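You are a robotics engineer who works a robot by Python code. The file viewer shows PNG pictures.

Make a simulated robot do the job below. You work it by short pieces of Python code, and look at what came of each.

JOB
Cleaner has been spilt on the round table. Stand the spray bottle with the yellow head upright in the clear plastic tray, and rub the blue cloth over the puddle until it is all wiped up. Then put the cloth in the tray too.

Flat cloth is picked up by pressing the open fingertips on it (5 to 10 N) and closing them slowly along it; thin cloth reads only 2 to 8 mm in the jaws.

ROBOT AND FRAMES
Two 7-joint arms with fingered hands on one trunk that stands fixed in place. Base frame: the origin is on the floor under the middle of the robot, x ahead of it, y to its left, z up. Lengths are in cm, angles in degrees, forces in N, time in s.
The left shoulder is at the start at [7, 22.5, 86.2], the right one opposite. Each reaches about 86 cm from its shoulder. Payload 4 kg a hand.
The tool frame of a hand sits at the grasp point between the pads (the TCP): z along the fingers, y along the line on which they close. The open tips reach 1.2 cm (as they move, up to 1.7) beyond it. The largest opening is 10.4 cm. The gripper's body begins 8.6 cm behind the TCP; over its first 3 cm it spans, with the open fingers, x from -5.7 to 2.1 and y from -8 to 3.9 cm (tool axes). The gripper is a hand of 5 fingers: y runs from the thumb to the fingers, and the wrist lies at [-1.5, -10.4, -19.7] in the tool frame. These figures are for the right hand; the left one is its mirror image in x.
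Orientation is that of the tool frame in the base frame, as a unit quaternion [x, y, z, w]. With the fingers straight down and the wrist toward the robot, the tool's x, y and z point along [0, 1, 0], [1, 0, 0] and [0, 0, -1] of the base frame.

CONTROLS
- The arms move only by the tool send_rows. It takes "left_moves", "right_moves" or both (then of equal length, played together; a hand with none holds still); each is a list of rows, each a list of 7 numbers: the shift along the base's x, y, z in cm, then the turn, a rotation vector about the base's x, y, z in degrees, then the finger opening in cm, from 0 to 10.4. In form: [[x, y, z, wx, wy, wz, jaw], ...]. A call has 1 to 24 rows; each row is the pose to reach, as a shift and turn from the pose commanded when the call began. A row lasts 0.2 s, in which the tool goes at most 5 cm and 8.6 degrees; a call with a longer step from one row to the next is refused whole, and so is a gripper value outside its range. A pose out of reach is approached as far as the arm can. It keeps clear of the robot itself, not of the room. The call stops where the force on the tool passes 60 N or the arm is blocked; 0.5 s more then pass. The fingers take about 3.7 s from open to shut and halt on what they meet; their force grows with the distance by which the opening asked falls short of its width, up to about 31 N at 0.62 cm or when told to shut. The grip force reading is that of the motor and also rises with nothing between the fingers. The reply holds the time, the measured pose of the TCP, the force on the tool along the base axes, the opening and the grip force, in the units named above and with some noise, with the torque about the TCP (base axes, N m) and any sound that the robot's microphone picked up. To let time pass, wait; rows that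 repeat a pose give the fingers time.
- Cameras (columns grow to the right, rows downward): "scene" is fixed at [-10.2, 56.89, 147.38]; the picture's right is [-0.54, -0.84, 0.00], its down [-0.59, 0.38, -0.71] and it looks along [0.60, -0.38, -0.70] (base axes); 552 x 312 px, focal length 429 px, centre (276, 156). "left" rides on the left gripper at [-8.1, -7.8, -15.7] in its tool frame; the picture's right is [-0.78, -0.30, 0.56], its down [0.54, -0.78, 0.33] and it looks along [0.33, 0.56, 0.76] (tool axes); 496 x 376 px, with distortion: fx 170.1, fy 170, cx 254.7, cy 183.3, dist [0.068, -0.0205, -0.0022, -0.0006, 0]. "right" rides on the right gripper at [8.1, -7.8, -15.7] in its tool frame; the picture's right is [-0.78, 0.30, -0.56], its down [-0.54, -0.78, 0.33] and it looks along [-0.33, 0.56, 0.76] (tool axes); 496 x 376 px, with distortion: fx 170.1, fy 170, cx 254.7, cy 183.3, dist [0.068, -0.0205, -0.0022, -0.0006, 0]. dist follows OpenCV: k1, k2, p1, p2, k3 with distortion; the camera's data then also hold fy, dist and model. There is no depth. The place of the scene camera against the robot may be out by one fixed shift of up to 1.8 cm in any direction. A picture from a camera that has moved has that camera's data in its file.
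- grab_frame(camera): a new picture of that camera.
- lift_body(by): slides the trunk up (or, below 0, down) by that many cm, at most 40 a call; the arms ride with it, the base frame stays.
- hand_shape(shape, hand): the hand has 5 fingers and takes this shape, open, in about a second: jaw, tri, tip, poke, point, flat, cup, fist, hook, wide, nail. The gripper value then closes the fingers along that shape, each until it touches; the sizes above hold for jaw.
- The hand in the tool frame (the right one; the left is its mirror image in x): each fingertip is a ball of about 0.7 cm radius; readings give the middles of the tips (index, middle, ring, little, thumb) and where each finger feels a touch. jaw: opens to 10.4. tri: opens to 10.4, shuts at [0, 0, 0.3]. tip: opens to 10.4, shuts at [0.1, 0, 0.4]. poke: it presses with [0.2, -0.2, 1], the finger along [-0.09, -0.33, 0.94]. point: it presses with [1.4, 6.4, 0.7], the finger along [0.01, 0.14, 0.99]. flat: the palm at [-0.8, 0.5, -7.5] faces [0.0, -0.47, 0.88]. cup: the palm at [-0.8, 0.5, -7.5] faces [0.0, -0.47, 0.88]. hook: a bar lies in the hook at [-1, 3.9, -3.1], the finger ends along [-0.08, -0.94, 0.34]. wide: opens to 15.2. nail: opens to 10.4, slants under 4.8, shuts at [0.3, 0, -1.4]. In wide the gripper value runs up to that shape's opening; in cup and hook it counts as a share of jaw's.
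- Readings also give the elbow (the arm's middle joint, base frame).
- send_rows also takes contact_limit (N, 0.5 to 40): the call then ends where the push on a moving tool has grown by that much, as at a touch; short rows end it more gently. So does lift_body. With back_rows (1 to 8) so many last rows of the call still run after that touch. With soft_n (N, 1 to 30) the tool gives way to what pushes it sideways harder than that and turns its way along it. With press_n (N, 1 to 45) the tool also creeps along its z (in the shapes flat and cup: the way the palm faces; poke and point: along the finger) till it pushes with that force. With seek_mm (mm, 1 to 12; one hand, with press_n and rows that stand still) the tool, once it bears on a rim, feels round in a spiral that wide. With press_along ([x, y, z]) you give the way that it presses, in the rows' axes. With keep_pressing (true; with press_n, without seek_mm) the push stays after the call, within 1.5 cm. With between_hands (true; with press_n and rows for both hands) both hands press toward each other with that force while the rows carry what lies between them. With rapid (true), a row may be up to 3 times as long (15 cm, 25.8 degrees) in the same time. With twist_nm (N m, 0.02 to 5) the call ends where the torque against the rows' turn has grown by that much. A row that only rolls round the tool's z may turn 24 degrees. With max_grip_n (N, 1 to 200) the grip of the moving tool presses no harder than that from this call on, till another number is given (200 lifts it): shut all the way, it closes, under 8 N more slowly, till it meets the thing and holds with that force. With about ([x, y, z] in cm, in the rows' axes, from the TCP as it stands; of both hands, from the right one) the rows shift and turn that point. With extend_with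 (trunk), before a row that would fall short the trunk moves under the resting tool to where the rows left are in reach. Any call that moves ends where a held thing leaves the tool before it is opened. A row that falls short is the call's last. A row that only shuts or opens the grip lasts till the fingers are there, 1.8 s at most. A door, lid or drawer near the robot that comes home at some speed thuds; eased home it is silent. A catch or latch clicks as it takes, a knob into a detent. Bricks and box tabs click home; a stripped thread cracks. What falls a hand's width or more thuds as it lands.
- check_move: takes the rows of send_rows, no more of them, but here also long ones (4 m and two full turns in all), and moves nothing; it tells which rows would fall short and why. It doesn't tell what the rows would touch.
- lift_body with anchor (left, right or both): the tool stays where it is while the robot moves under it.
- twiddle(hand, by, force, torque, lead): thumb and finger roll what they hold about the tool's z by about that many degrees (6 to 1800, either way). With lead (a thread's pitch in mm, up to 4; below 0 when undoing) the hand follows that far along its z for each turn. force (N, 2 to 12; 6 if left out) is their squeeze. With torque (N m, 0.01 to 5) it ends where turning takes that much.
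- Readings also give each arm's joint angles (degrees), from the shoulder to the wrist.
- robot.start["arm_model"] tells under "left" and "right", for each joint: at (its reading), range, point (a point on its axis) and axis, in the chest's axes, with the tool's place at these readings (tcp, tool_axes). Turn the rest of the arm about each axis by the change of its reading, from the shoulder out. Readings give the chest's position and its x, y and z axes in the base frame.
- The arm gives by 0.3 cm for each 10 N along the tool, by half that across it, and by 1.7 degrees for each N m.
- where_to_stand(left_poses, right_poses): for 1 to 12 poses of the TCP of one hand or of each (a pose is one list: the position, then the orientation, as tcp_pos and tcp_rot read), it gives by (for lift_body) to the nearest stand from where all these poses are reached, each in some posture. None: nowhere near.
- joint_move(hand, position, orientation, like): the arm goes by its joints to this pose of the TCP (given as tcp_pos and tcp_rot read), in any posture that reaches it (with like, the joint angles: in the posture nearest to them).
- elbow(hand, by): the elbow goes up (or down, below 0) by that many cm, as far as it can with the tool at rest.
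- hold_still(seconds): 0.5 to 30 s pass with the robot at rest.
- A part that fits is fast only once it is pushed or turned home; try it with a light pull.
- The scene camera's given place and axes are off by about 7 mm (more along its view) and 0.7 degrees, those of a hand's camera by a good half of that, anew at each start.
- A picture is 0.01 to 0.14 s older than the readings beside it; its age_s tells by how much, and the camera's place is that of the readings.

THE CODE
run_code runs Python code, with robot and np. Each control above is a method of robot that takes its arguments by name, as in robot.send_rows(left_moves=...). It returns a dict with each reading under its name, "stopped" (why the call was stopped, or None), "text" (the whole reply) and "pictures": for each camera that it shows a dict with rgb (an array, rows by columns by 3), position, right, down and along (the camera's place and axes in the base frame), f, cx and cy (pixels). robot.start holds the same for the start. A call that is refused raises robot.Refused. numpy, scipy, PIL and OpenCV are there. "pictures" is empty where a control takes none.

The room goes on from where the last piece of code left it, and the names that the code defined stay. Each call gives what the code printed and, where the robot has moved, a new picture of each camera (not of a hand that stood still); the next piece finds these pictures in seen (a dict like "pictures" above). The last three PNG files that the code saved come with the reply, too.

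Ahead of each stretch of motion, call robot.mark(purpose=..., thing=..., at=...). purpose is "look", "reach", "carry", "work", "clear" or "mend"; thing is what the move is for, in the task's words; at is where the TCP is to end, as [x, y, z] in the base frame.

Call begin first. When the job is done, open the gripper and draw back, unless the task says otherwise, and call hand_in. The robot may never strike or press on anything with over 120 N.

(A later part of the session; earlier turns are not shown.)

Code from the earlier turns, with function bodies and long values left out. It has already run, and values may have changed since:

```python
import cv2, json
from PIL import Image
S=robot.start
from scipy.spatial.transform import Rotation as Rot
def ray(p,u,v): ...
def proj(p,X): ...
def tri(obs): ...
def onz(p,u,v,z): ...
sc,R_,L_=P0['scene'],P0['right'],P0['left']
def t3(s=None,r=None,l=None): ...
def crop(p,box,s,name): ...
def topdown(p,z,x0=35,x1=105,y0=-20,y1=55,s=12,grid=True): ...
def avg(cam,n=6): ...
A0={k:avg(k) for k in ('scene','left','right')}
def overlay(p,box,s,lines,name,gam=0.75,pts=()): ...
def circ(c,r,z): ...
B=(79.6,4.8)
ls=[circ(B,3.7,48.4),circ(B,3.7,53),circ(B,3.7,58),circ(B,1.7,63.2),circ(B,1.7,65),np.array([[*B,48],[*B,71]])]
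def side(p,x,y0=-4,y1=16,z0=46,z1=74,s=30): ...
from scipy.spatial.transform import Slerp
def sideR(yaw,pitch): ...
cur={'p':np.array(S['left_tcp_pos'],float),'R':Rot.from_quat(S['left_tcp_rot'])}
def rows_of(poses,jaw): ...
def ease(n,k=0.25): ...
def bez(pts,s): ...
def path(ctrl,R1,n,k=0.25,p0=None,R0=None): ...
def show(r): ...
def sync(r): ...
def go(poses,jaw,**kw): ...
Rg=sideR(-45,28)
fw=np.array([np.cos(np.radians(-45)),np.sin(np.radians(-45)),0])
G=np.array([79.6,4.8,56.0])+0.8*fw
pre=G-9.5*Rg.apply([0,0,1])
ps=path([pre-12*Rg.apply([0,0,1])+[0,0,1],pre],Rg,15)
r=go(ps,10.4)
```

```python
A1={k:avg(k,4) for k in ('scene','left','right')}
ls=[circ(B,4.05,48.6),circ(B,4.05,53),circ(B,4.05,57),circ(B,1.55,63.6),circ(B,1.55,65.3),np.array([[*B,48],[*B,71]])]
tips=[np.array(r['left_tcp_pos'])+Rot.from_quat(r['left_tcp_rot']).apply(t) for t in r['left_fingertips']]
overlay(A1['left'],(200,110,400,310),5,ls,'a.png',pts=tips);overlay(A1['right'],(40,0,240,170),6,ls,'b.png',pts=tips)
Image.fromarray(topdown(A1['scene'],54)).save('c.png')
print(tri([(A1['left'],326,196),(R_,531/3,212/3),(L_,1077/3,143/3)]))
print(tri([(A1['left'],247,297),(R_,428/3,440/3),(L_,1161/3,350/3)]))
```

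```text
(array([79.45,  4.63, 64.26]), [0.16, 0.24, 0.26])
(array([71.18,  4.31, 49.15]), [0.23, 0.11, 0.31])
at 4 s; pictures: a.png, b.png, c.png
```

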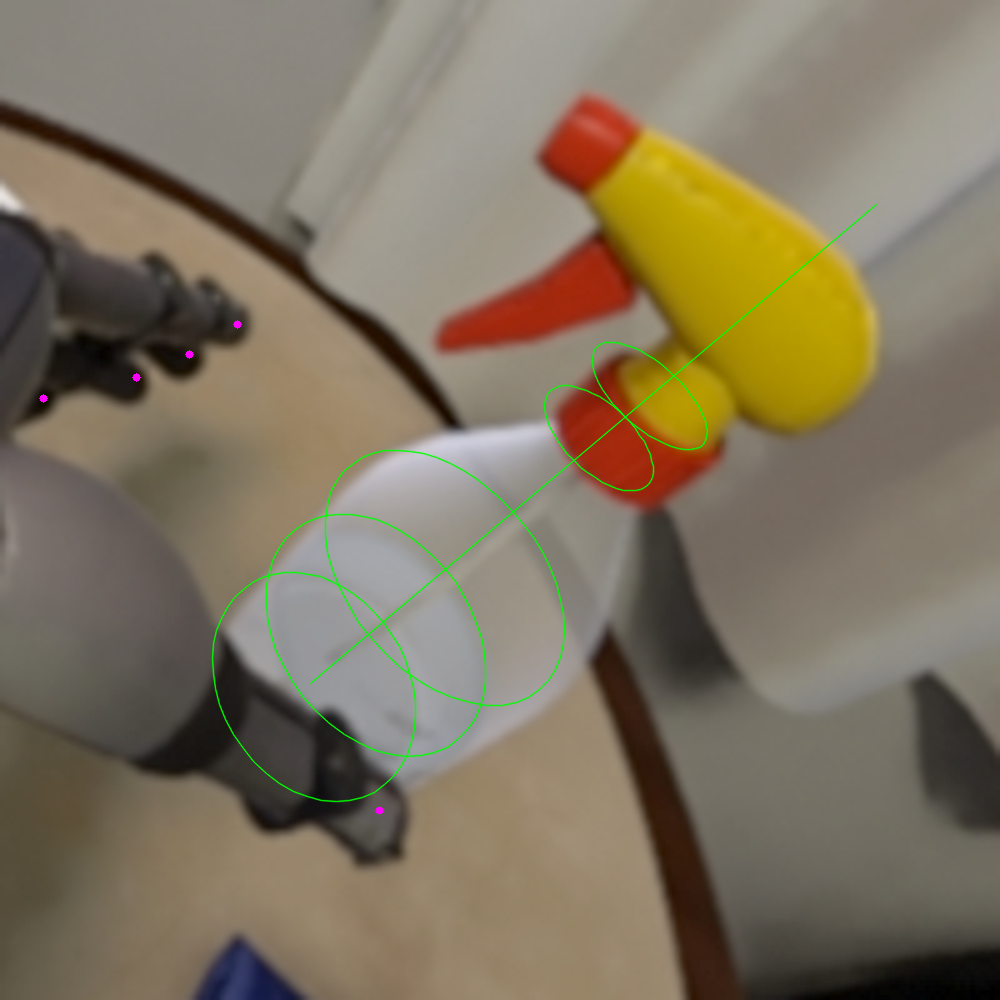

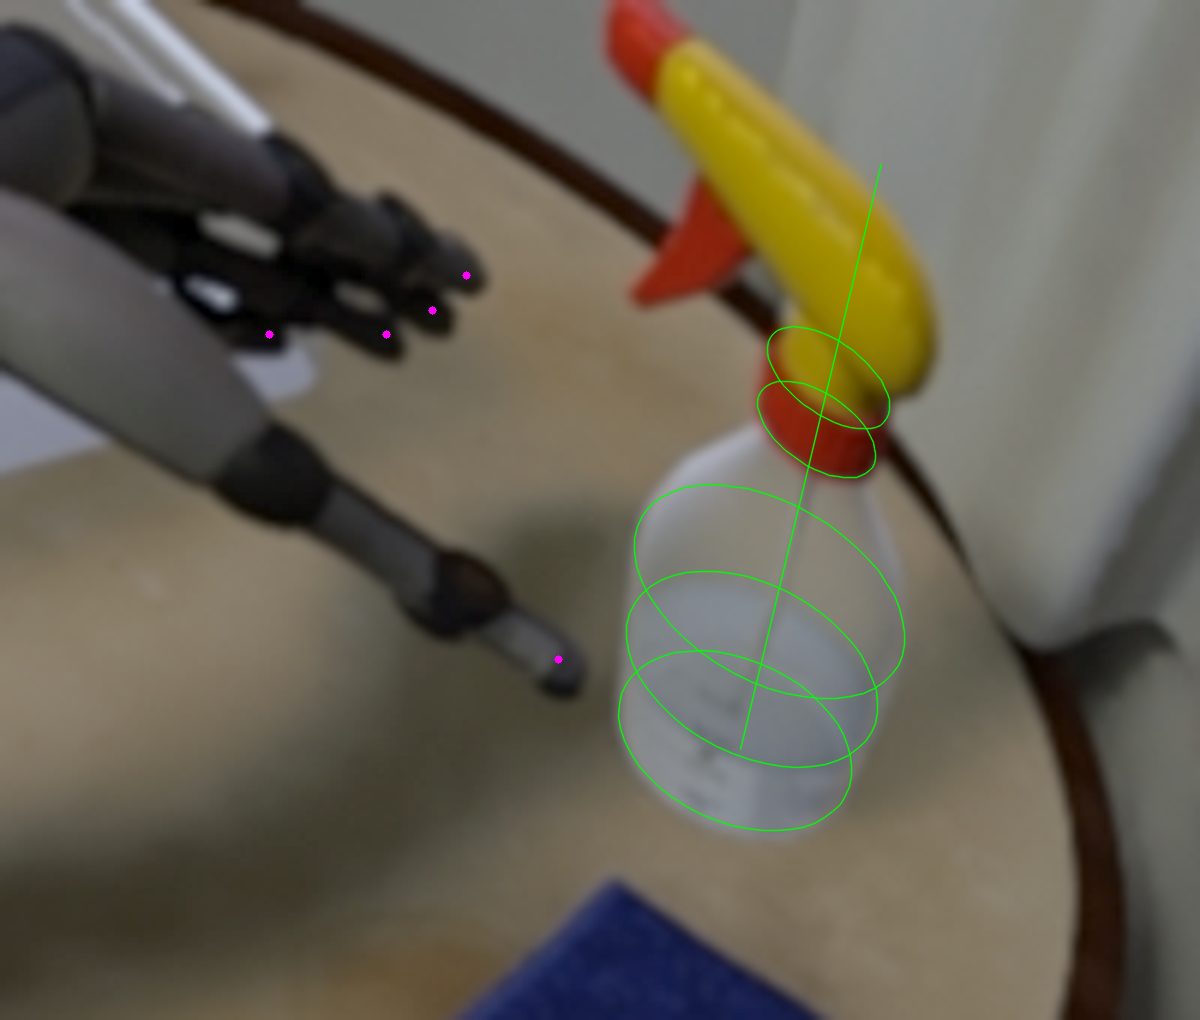

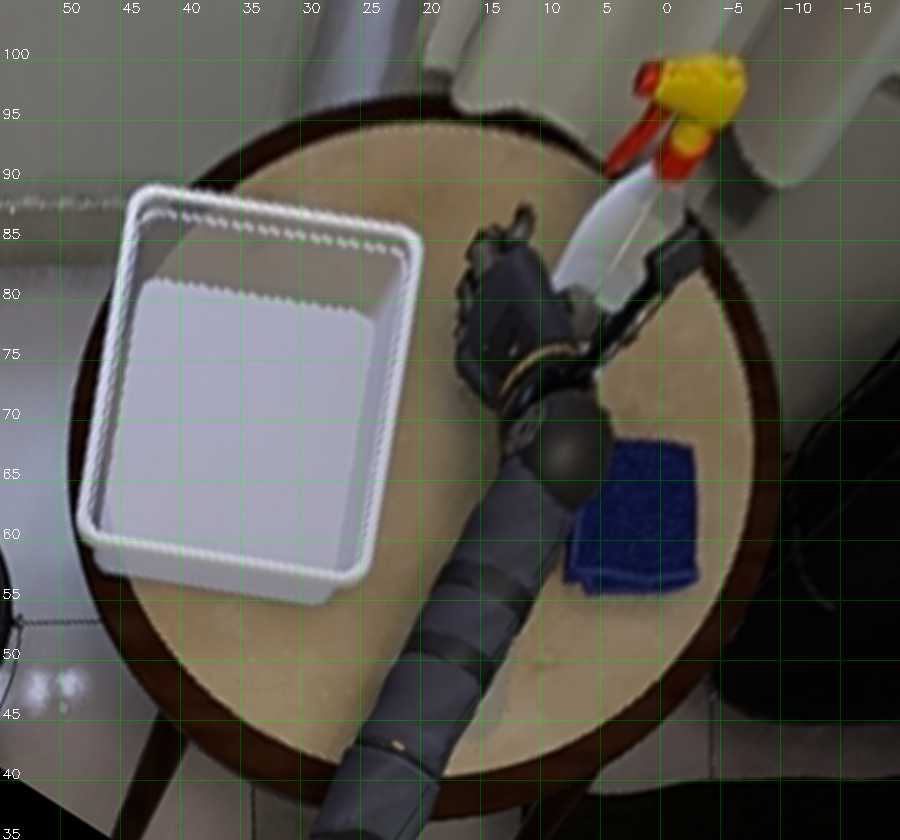

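```python
B=(79.45,4.55)
G=np.array([*B,55.8])+0.9*fw
ps=path([G],Rg,7,k=0.35)
r=go(ps,10.4)
A2={k:avg(k,3) for k in ('left','right')}
def tipsof(r): return [np.array(r['left_tcp_pos'])+Rot.from_quat(r['left_tcp_rot']).apply(t) for t in r['left_fingertips']]
ls=[circ(B,4.05,48.6),circ(B,4.05,53),circ(B,4.05,57),circ(B,1.55,63.6),circ(B,1.55,65.3),np.array([[*B,48],[*B,71]])]
overlay(A2['left'],(170,90,430,330),4,ls,'a.png',pts=tipsof(r));overlay(A2['right'],(40,0,240,170),5,ls,'b.png',pts=tipsof(r))
```

```text
time_s: 5.4
left_tcp_pos: [79.94, 3.84, 55.79]
left_tcp_rot: [0.328, 0.793, -0.197, 0.474]
left_ft_force: [0.1, -0.4, -0.3]
left_wrist_torque: [-0.01, -0.01, -0.02]
left_gripper_width: 10.39
left_grasp_force: 0.0
left_shape: jaw
left_fingertips: [[-0.54, 5.73, 0.35], [1.13, 5.89, 0.38], [2.75, 6.05, 0.06], [4.3, 5.6, -1.94], [0.03, -5.87, 0.21]]
left_joint angles: [44.5, 0.7, -32.1, 54.1, -14.8, -32.5, 112.7]
left_elbow: [31.5, 21.96, 63.67]
left joints allow a turn about the tool's z of: [70.0, -80.0]
trunk travel left (down, up): [-35.7, 58.3]
chest position: [0.14, 0.01, 86.0]
at 5 s; pictures: scene, left, a.png, b.png
```

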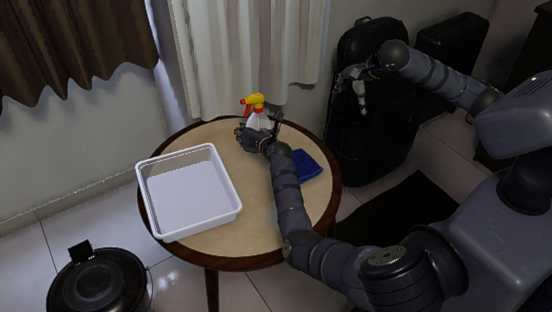

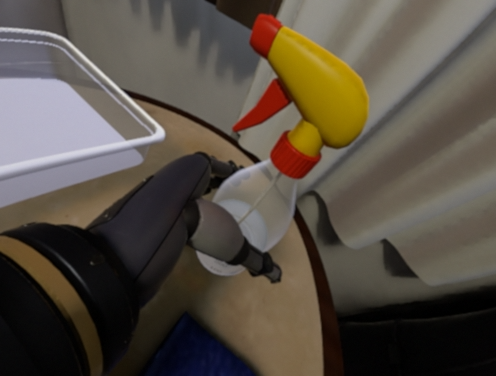

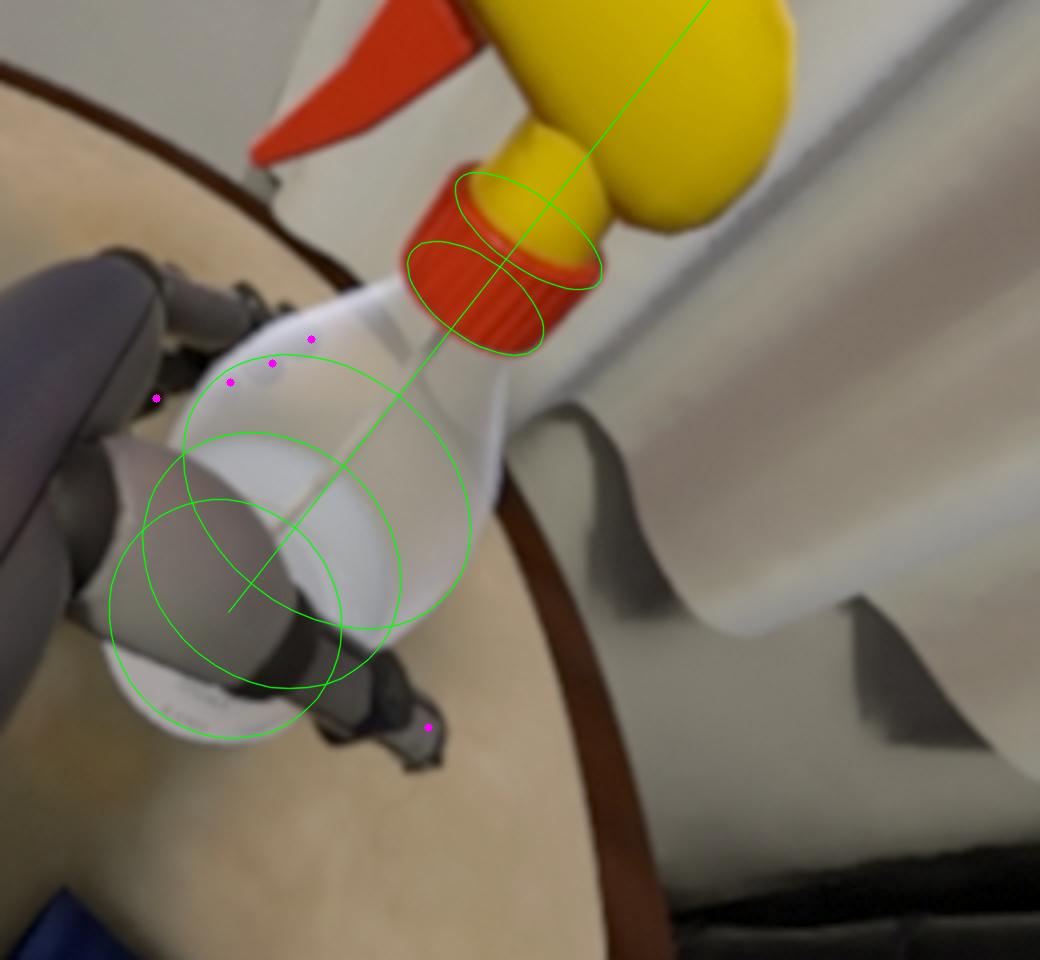

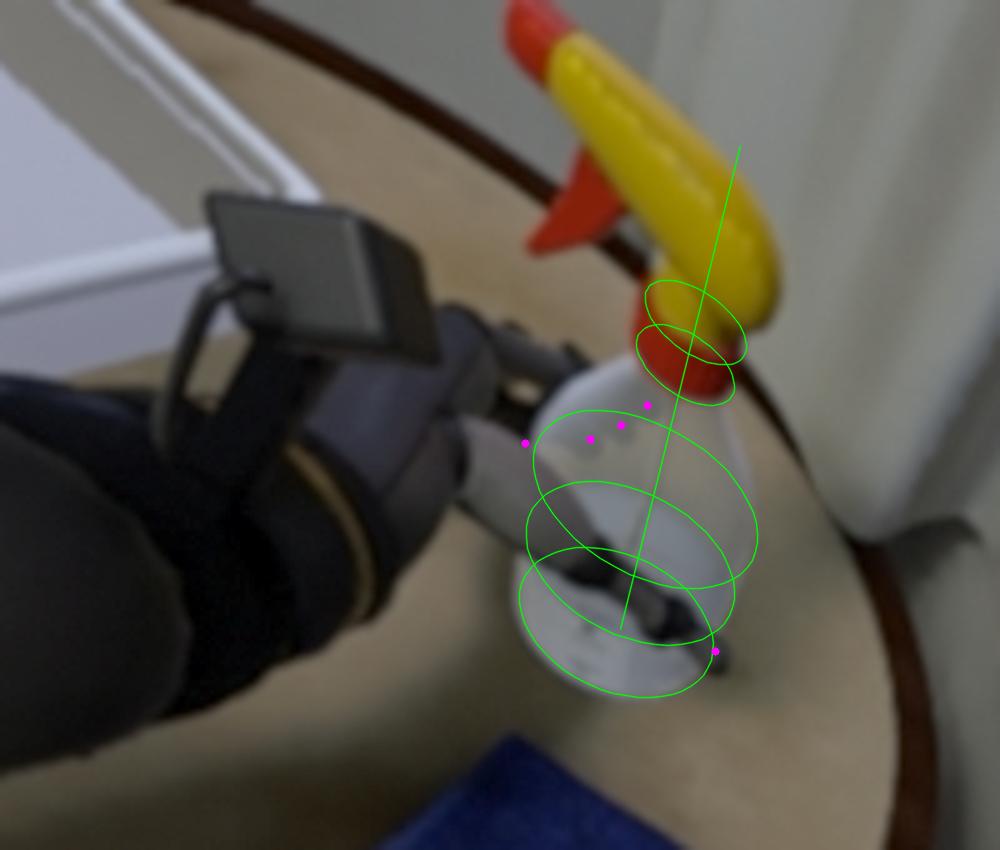

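```python
r=go([(G,Rg)],0,max_grip_n=18)
A2={k:avg(k,3) for k in ('left','right')}
overlay(A2['left'],(170,90,430,330),4,ls,'a.png',pts=tipsof(r));overlay(A2['right'],(40,0,240,170),5,ls,'b.png',pts=tipsof(r))
```

```text
time_s: 7.7
left_tcp_pos: [79.93, 3.82, 55.82]
left_tcp_rot: [0.328, 0.793, -0.197, 0.474]
left_ft_force: [0.1, -0.3, 0.1]
left_mean force: [-0.12, -0.19, 0.18]
left_wrist_torque: [0.04, -0.06, -0.02]
left_gripper_width: 6.59
left_grasp_force: 18.0
left_shape: jaw
left_fingertips: [[-0.55, 3.54, 0.46], [1.04, 3.84, 0.39], [2.79, 4.02, 0.05], [4.32, 3.62, -1.17], [-0.1, -4.29, 0.27]]
left_touch: [[-0.59, 3.16, 0.23], [1.07, 3.53, 0.26], [2.75, 3.54, 0.16], [4.14, 3.15, -0.98], [-0.01, -3.78, 0.07]]
left_joint angles: [44.5, 0.6, -32.0, 54.1, -14.9, -32.5, 112.7]
left_elbow: [31.37, 22.0, 63.84]
left joints allow a turn about the tool's z of: [70.0, -80.0]
trunk travel left (down, up): [-35.7, 58.3]
chest position: [0.14, 0.01, 86.0]
at 8 s; pictures: scene, left, a.png, b.png
```

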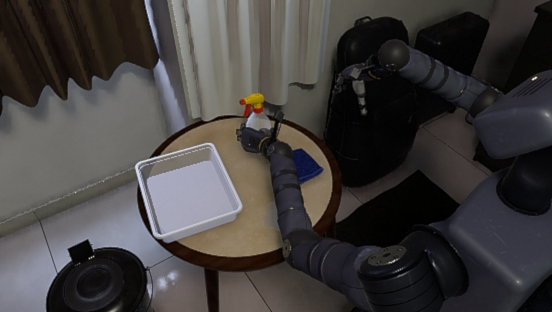

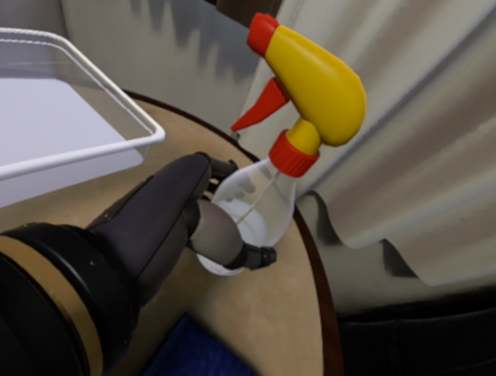

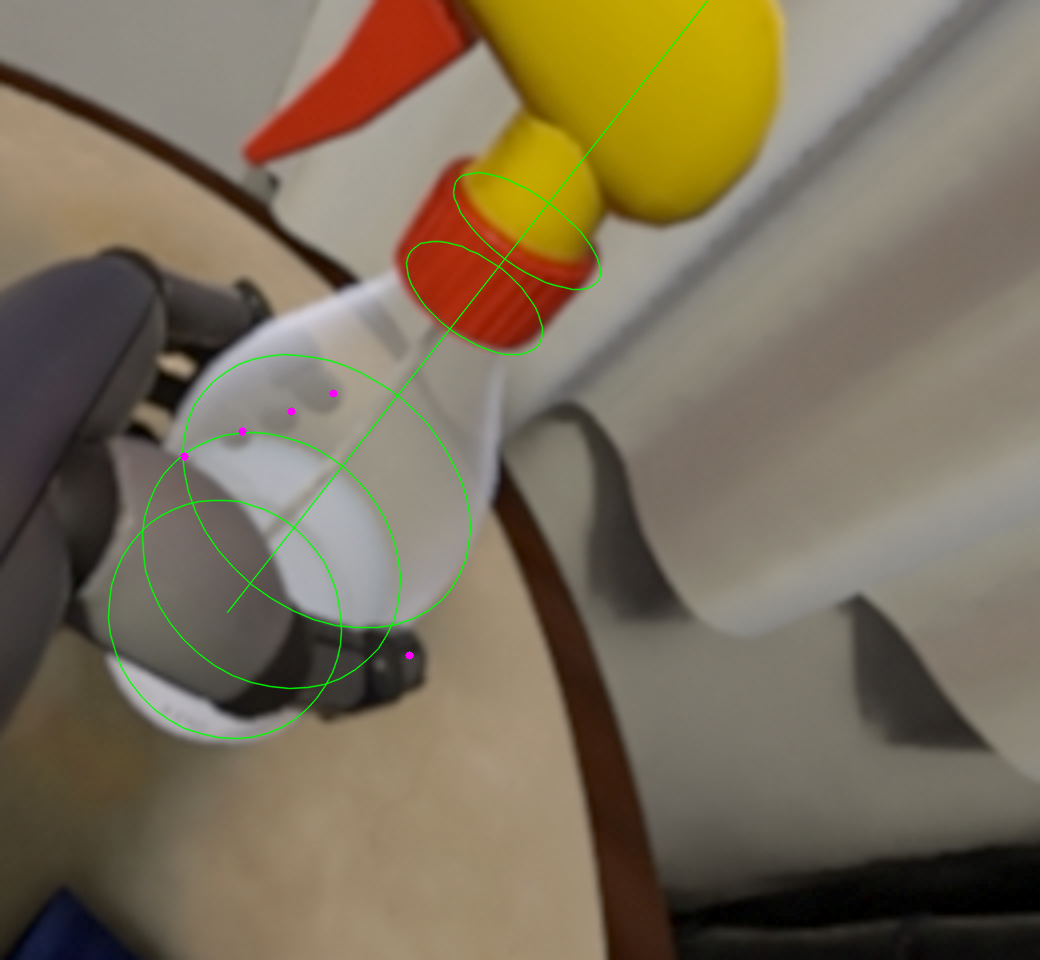

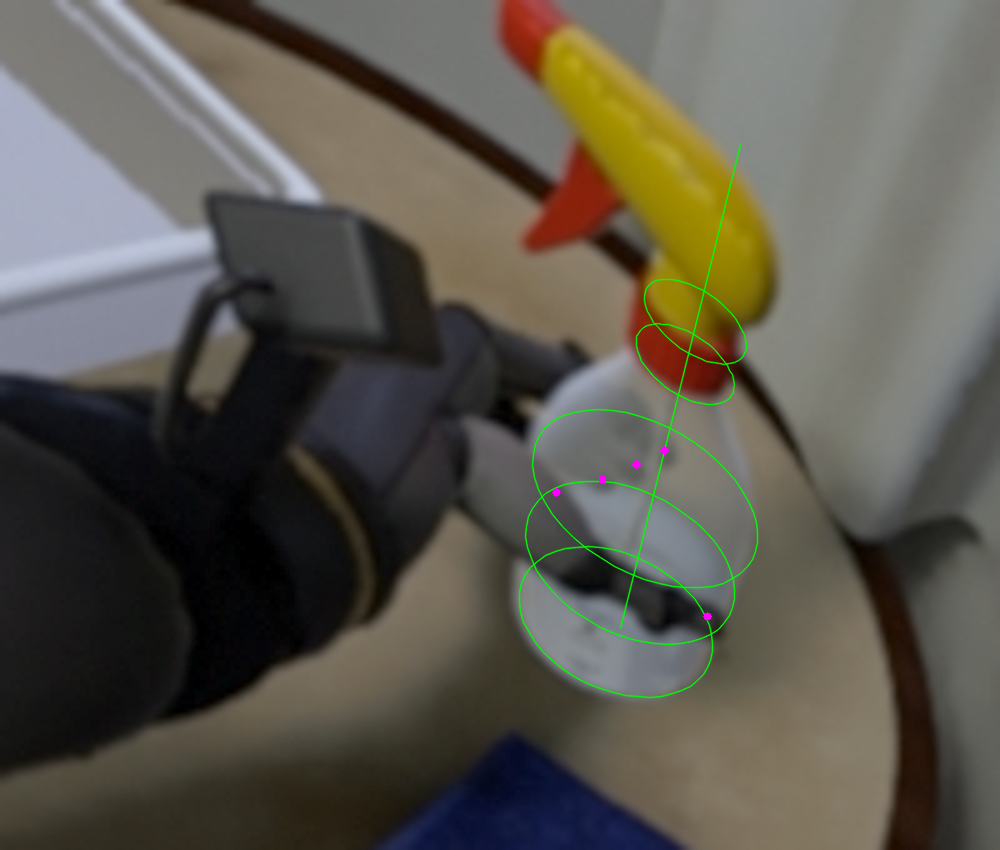

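```python
Rp=sideR(-25,28);T=np.array([79.0,32.6,55.8])
robot.mark(purpose='carry',thing='spray bottle with the yellow head',at=[79.0,32.6,56.0])
ps=path([G+[0,0,13.5],T+[0,0,14],T+[0,0,2.2]],Rp,18)
print(np.array([p for p,_ in ps]).round(1))
r=go(ps,0)
A3={k:avg(k,3) for k in ('left','scene')}
overlay(A3['left'],(0,0,496,376),2,[],'a.png');overlay(A3['scene'],(110,90,350,290),5,[],'b.png')
```

```text
[[80.1  3.9 56.1]
 [80.1  4.  57.1]
 [80.1  4.4 58.6]
 [80.   5.3 60.4]
 [80.   7.  62.5]
 [79.9  9.4 64.1]
 [79.8 12.1 65.3]
 [79.7 15.1 66. ]
 [79.5 18.3 66.4]
 [79.4 21.4 66.3]
 [79.3 24.4 65.9]
 [79.2 27.2 65. ]
 [79.1 29.5 63.7]
 [79.1 31.2 62. ]
 [79.  32.2 60.4]
 [79.  32.5 59.1]
 [79.  32.6 58.3]
 [79.  32.6 58. ]]
time_s: 12.4
left_tcp_pos: [78.93, 32.6, 58.13]
left_tcp_rot: [0.184, 0.837, -0.111, 0.504]
left_ft_force: [0.1, 0.8, -3.0]
left_wrist_torque: [-0.07, -0.04, -0.01]
left_gripper_width: 5.8
left_grasp_force: 17.5
left_shape: jaw
left_fingertips: [[-0.45, 3.37, 0.4], [1.05, 3.63, 0.38], [2.79, 4.02, 0.05], [4.27, 3.63, -1.17], [0.12, -3.97, 0.14]]
left_touch: [[-0.77, 3.71, -2.28], [1.17, 3.18, 0.24], [2.75, 3.52, -0.01], [4.09, 3.28, -1.09], [0.02, -3.88, -3.4]]
left_joint angles: [37.7, 22.1, -19.7, 67.3, -7.4, -38.8, 112.1]
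left_elbow: [27.4, 34.46, 63.1]
left joints allow a turn about the tool's z of: [100.0, -100.0]
trunk travel left (down, up): [-35.7, 58.3]
chest position: [0.17, 0.04, 86.03]
at 12 s; pictures: scene, left, a.png, b.png
```

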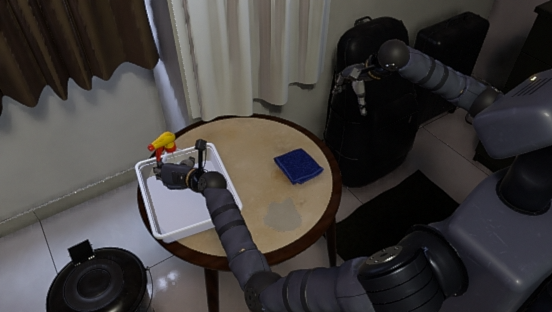

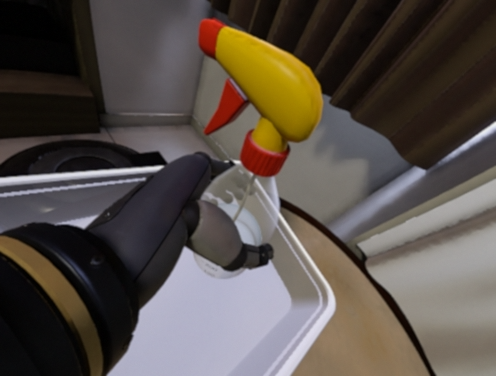

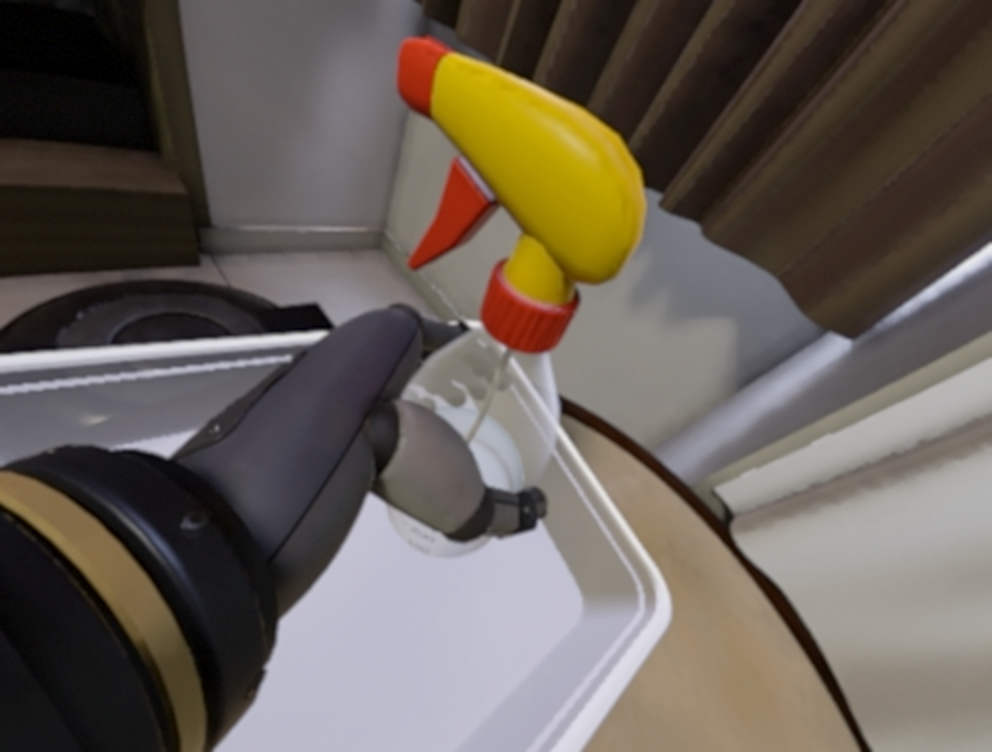

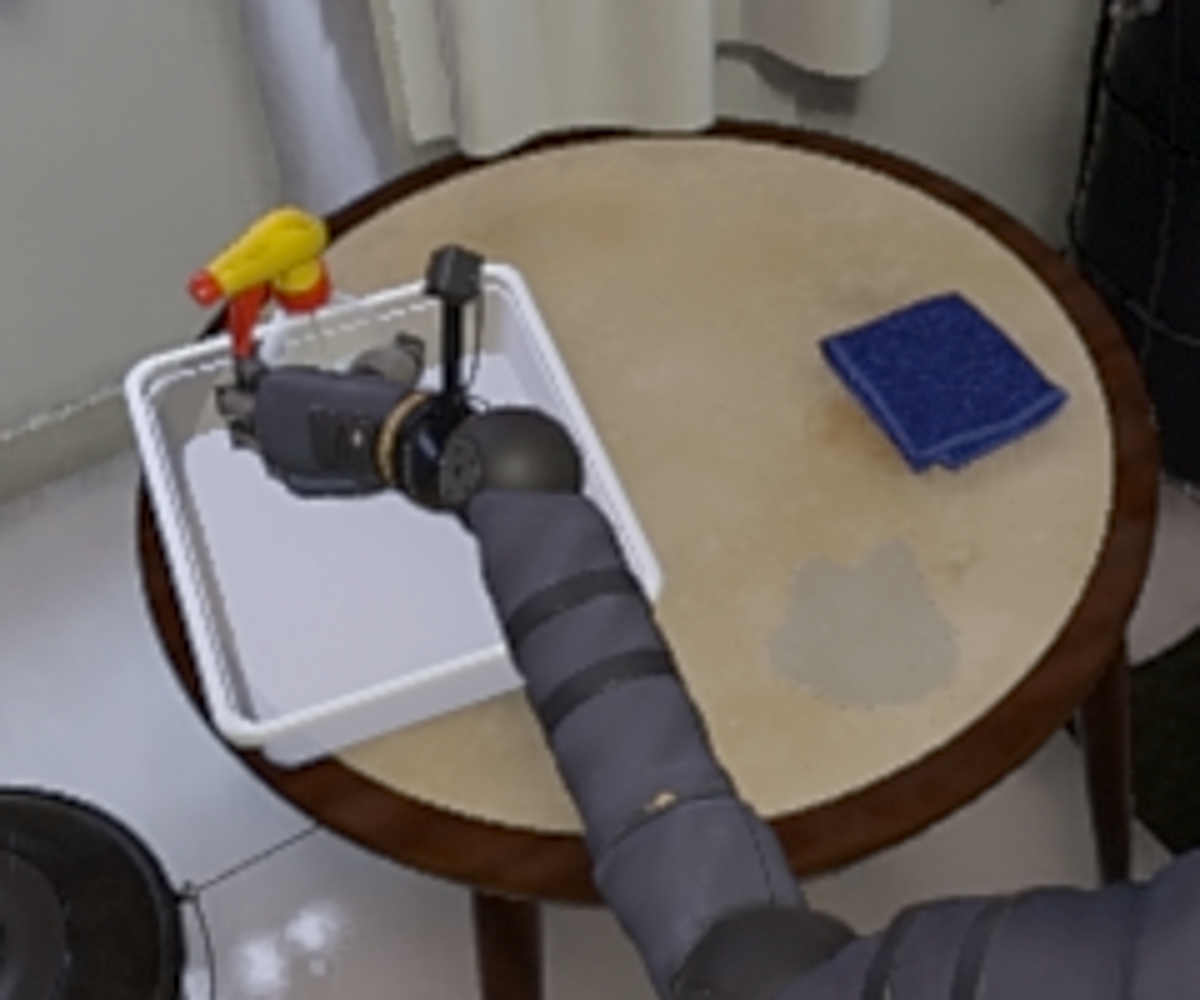

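```python
A3['right']=avg('right',3)
overlay(A2['left'],(180,0,380,300),4,[],'a.png',gam=1.2);overlay(A3['left'],(180,0,380,300),4,[],'b.png',gam=1.2)
a=np.hstack([np.array(Image.open('a.png')),np.array(Image.open('b.png'))]);Image.fromarray(a).save('a.png')
overlay(A3['scene'],(135,120,215,200),10,[],'b.png',gam=1);overlay(A1['scene'],(215,80,295,160),10,[],'c.png',gam=1)
a=np.hstack([np.array(Image.open('c.png')),np.array(Image.open('b.png'))]);Image.fromarray(a).save('b.png')
overlay(A3['right'],(0,0,250,300),3,[],'c.png')
```

```text
at 12 s; pictures: a.png, b.png, c.png
```

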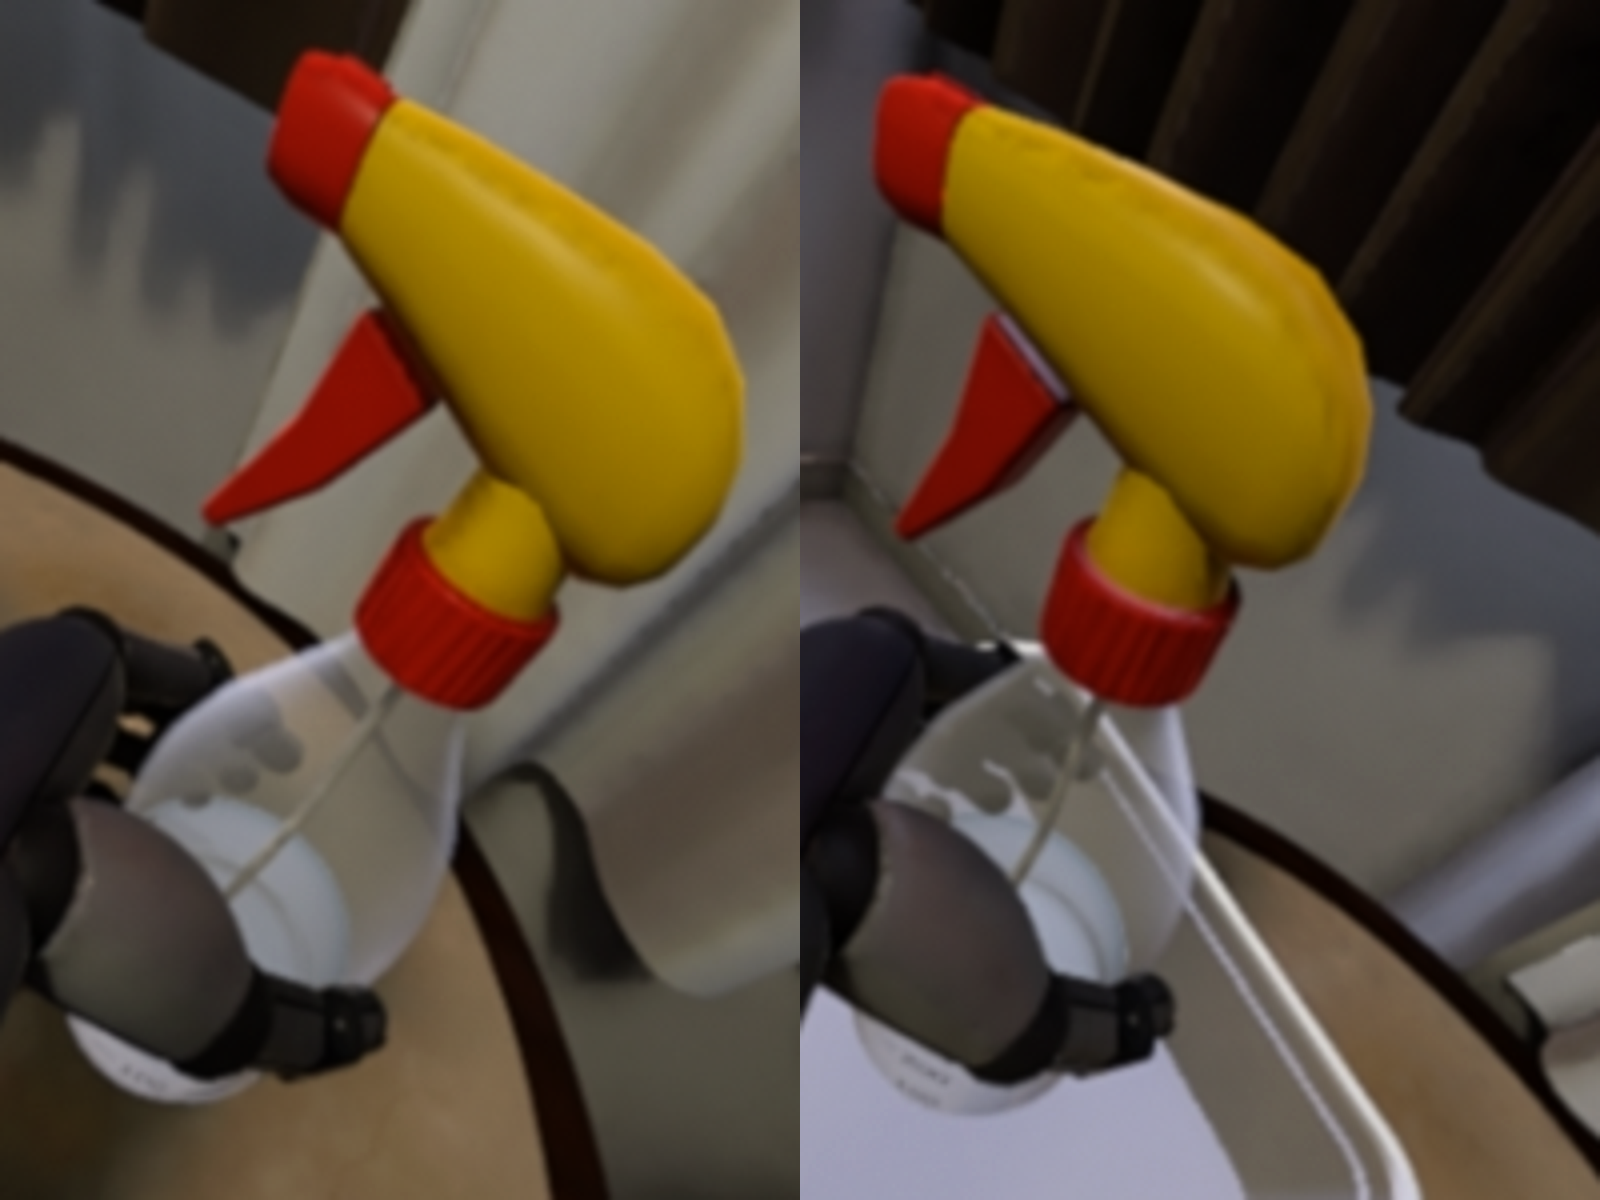

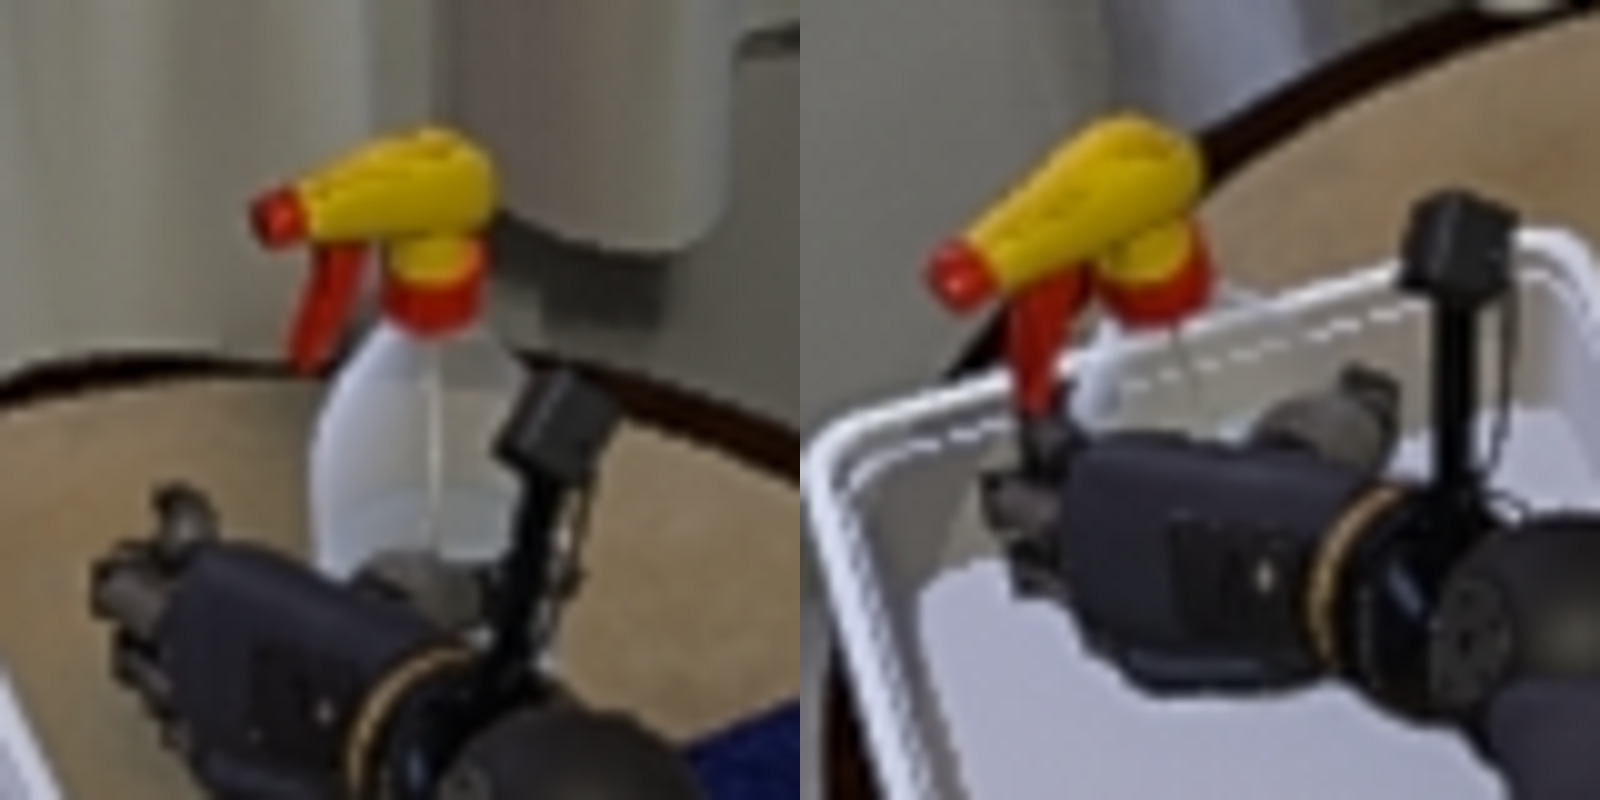

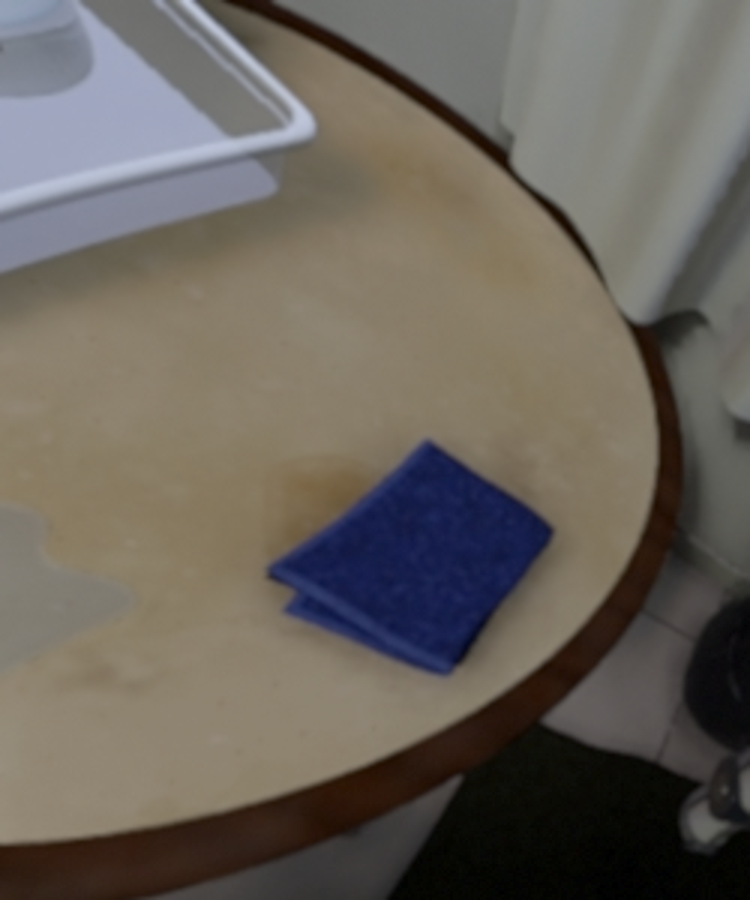

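```python
from scipy.optimize import least_squares
def px(u,v): return (180+(u%800)/4,v/4)
def onx(p,u,v,x):
    o,d=ray(p,u,v);return o+d*(x-o[0])/d[0]
pl=A2['left']
feat=[((207,517),(901,533),('x',79.2)),((368,314),(990,316),('x',78.9)),((428,407),(1058,405),('x',78.9)),((338,232),(943,237),('x',78.9)),((398,98),(980,106),('x',79.8)),
 ((458,613),(1141,610),('z',64.4)),((146,1078),(919,1093),('z',50.0)),((188,1104),(975,1113),('z',48.6)),((620,588),(1268,570),('x',79.0))]
Xs=np.array([onx(pl,*px(*a),c[1]) if c[0]=='x' else onz(pl,*px(*a),c[1]) for a,b,c in feat]);print(Xs.round(1))
uv=np.array([px(*b) for a,b,c in feat])
# scene features: nozzle hole, collar centre
Xn=np.array([[79.4,10.7,69.3],[79.45,4.7,64.4]])
off=np.array([[215+26.8,80+21.9],[215+43.5,80+28.2]])-proj(A1['scene'],Xn);print(off)
uvs=np.array([[135+15.0,120+28.0],[135+35.5,120+26.2]])-off
c0=np.array([*B,55.8])
def tf(x,X): return (Rot.from_rotvec(x[3:])).apply(X-c0)+x[:3]
def res(x,w): return np.r_[(proj(A3['left'],tf(x,Xs))-uv).ravel(),w*(proj(A3['scene'],tf(x,Xn))-uvs).ravel()]
for w in (0,1):
    f=least_squares(res,[78,33,58,0,0,0.35],args=(w,));ax=Rot.from_rotvec(f.x[3:]).apply([0,0,1])
    print(f.x.round(2),f.fun.round(1),'axis',ax.round(3),np.degrees(np.arccos(ax[2])),'base',tf(f.x,np.array([*B,48.3])))
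ls=[tf(f.x,l) for l in [circ(B,3.9,48.6),circ(B,3.9,53),circ(B,3.9,57),circ(B,1.55,63.6),circ(B,1.55,65.3),np.array([[*B,48],[*B,71]])]]
overlay(A3['left'],(170,0,400,320),3,ls,'a.png');overlay(A3['right'],(0,0,120,100),6,ls[:2],'b.png')
```

```text
[[79.2  9.8 63.3]
 [78.9  8.5 67.9]
 [78.9  7.  67.3]
 [78.9  9.4 68.5]
 [79.8  9.6 70. ]
 [79.8  4.7 64.4]
 [75.2  4.  50. ]
 [75.8  2.4 48.6]
 [79.   2.9 66.7]]
[[-1.68333479 -2.86403264]
 [-2.70583347 -2.61076773]]
[77.35 33.64 57.55 -0.11 -0.08  0.3 ] [-0.2 -0.  -1.3  0.5 -0.4 -0.5 -0.3  1.3  0.8 -0.4  1.1 -0.5  0.4 -1.
 -1.1  0.7  0.8 -0.3  0.   0.   0.  -0. ] axis [-0.095  0.091  0.991] 7.568181614048494 base [78.05988451 32.95761171 50.11713329]
[77.35 33.65 57.55 -0.11 -0.08  0.3 ] [-0.1 -0.  -1.3  0.5 -0.4 -0.5 -0.3  1.3  0.8 -0.3  1.  -0.6  0.3 -1.
 -1.1  0.7  0.8 -0.5  0.6  0.2  0.4 -0.1] axis [-0.094  0.092  0.991] 7.563458829789677 base [78.05879151 32.95870745 50.11283559]
at 12 s; pictures: a.png, b.png
```

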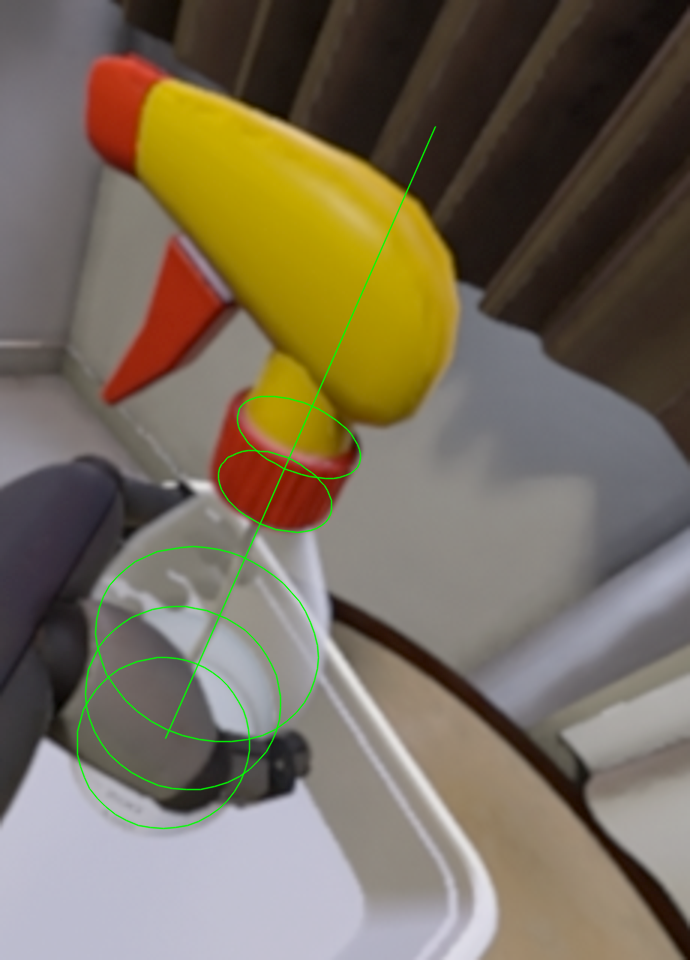

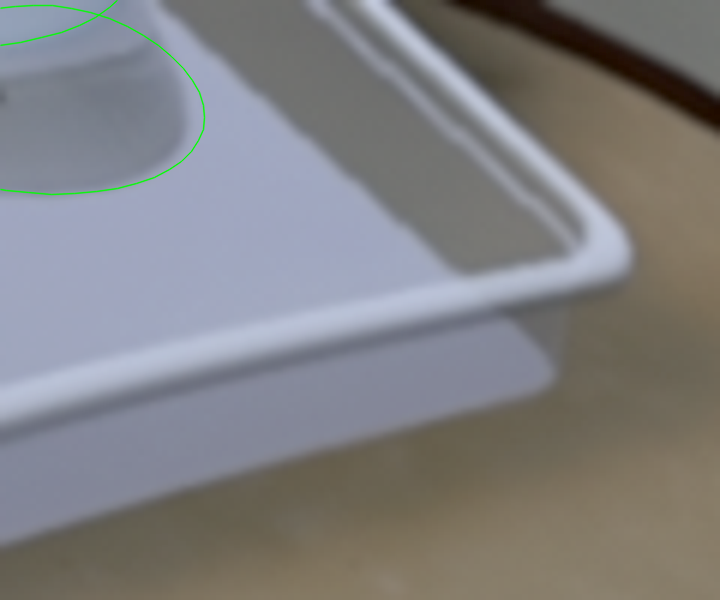

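```python
base=tf(f.x,np.array([*B,48.3]));axr=np.cross(ax,[0,0,1]);axr/=np.linalg.norm(axr)
ps=[]
for i,(s,dz) in enumerate([(0.2,.15),(0.5,.35),(0.8,.6),(1,.85)]+[(1,.85+0.18*k) for k in range(1,10)]):
    dR=Rot.from_rotvec(axr*np.radians(7.3)*s)
    ps.append((base+dR.apply(cur['p']-base)+[0.2*s,0,-dz],dR*cur['R']))
r=go(ps,0,contact_limit=3.5)
A4={k:avg(k,3) for k in ('left','scene','right')}
overlay(A4['left'],(180,0,380,300),4,[],'a.png',gam=1.2);overlay(A4['scene'],(110,90,350,290),5,[],'b.png')
```

```text
time_s: 14.9
left_tcp_pos: [79.8, 31.85, 56.58]
left_tcp_rot: [0.204, 0.864, -0.08, 0.454]
left_ft_force: [0.5, 0.7, -1.4]
left_wrist_torque: [0.02, -0.05, -0.01]
left_gripper_width: 5.79
left_grasp_force: 17.9
left_shape: jaw
left_fingertips: [[-0.62, 3.34, 0.44], [1.05, 3.63, 0.38], [2.8, 3.91, -0.03], [4.2, 3.67, -1.25], [-0.02, -3.97, 0.27]]
left_touch: [[-0.77, 3.7, -2.26], [1.18, 3.1, 0.19], [2.62, 3.41, 0.03], [4.1, 3.28, -1.14], [-0.16, -3.87, -3.22]]
left_joint angles: [41.6, 20.2, -22.7, 62.2, -8.6, -42.4, 108.0]
left_elbow: [28.96, 33.06, 64.1]
left joints allow a turn about the tool's z of: [100.0, -80.0]
trunk travel left (down, up): [-35.7, 58.3]
chest position: [0.15, 0.03, 86.03]
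stopped in row 10 (left hand): the force on the tool changed by as much as was asked; the commanded pose now lies on the row's line, as far along as the tool got
at 15 s; pictures: scene, left, a.png, b.png
```

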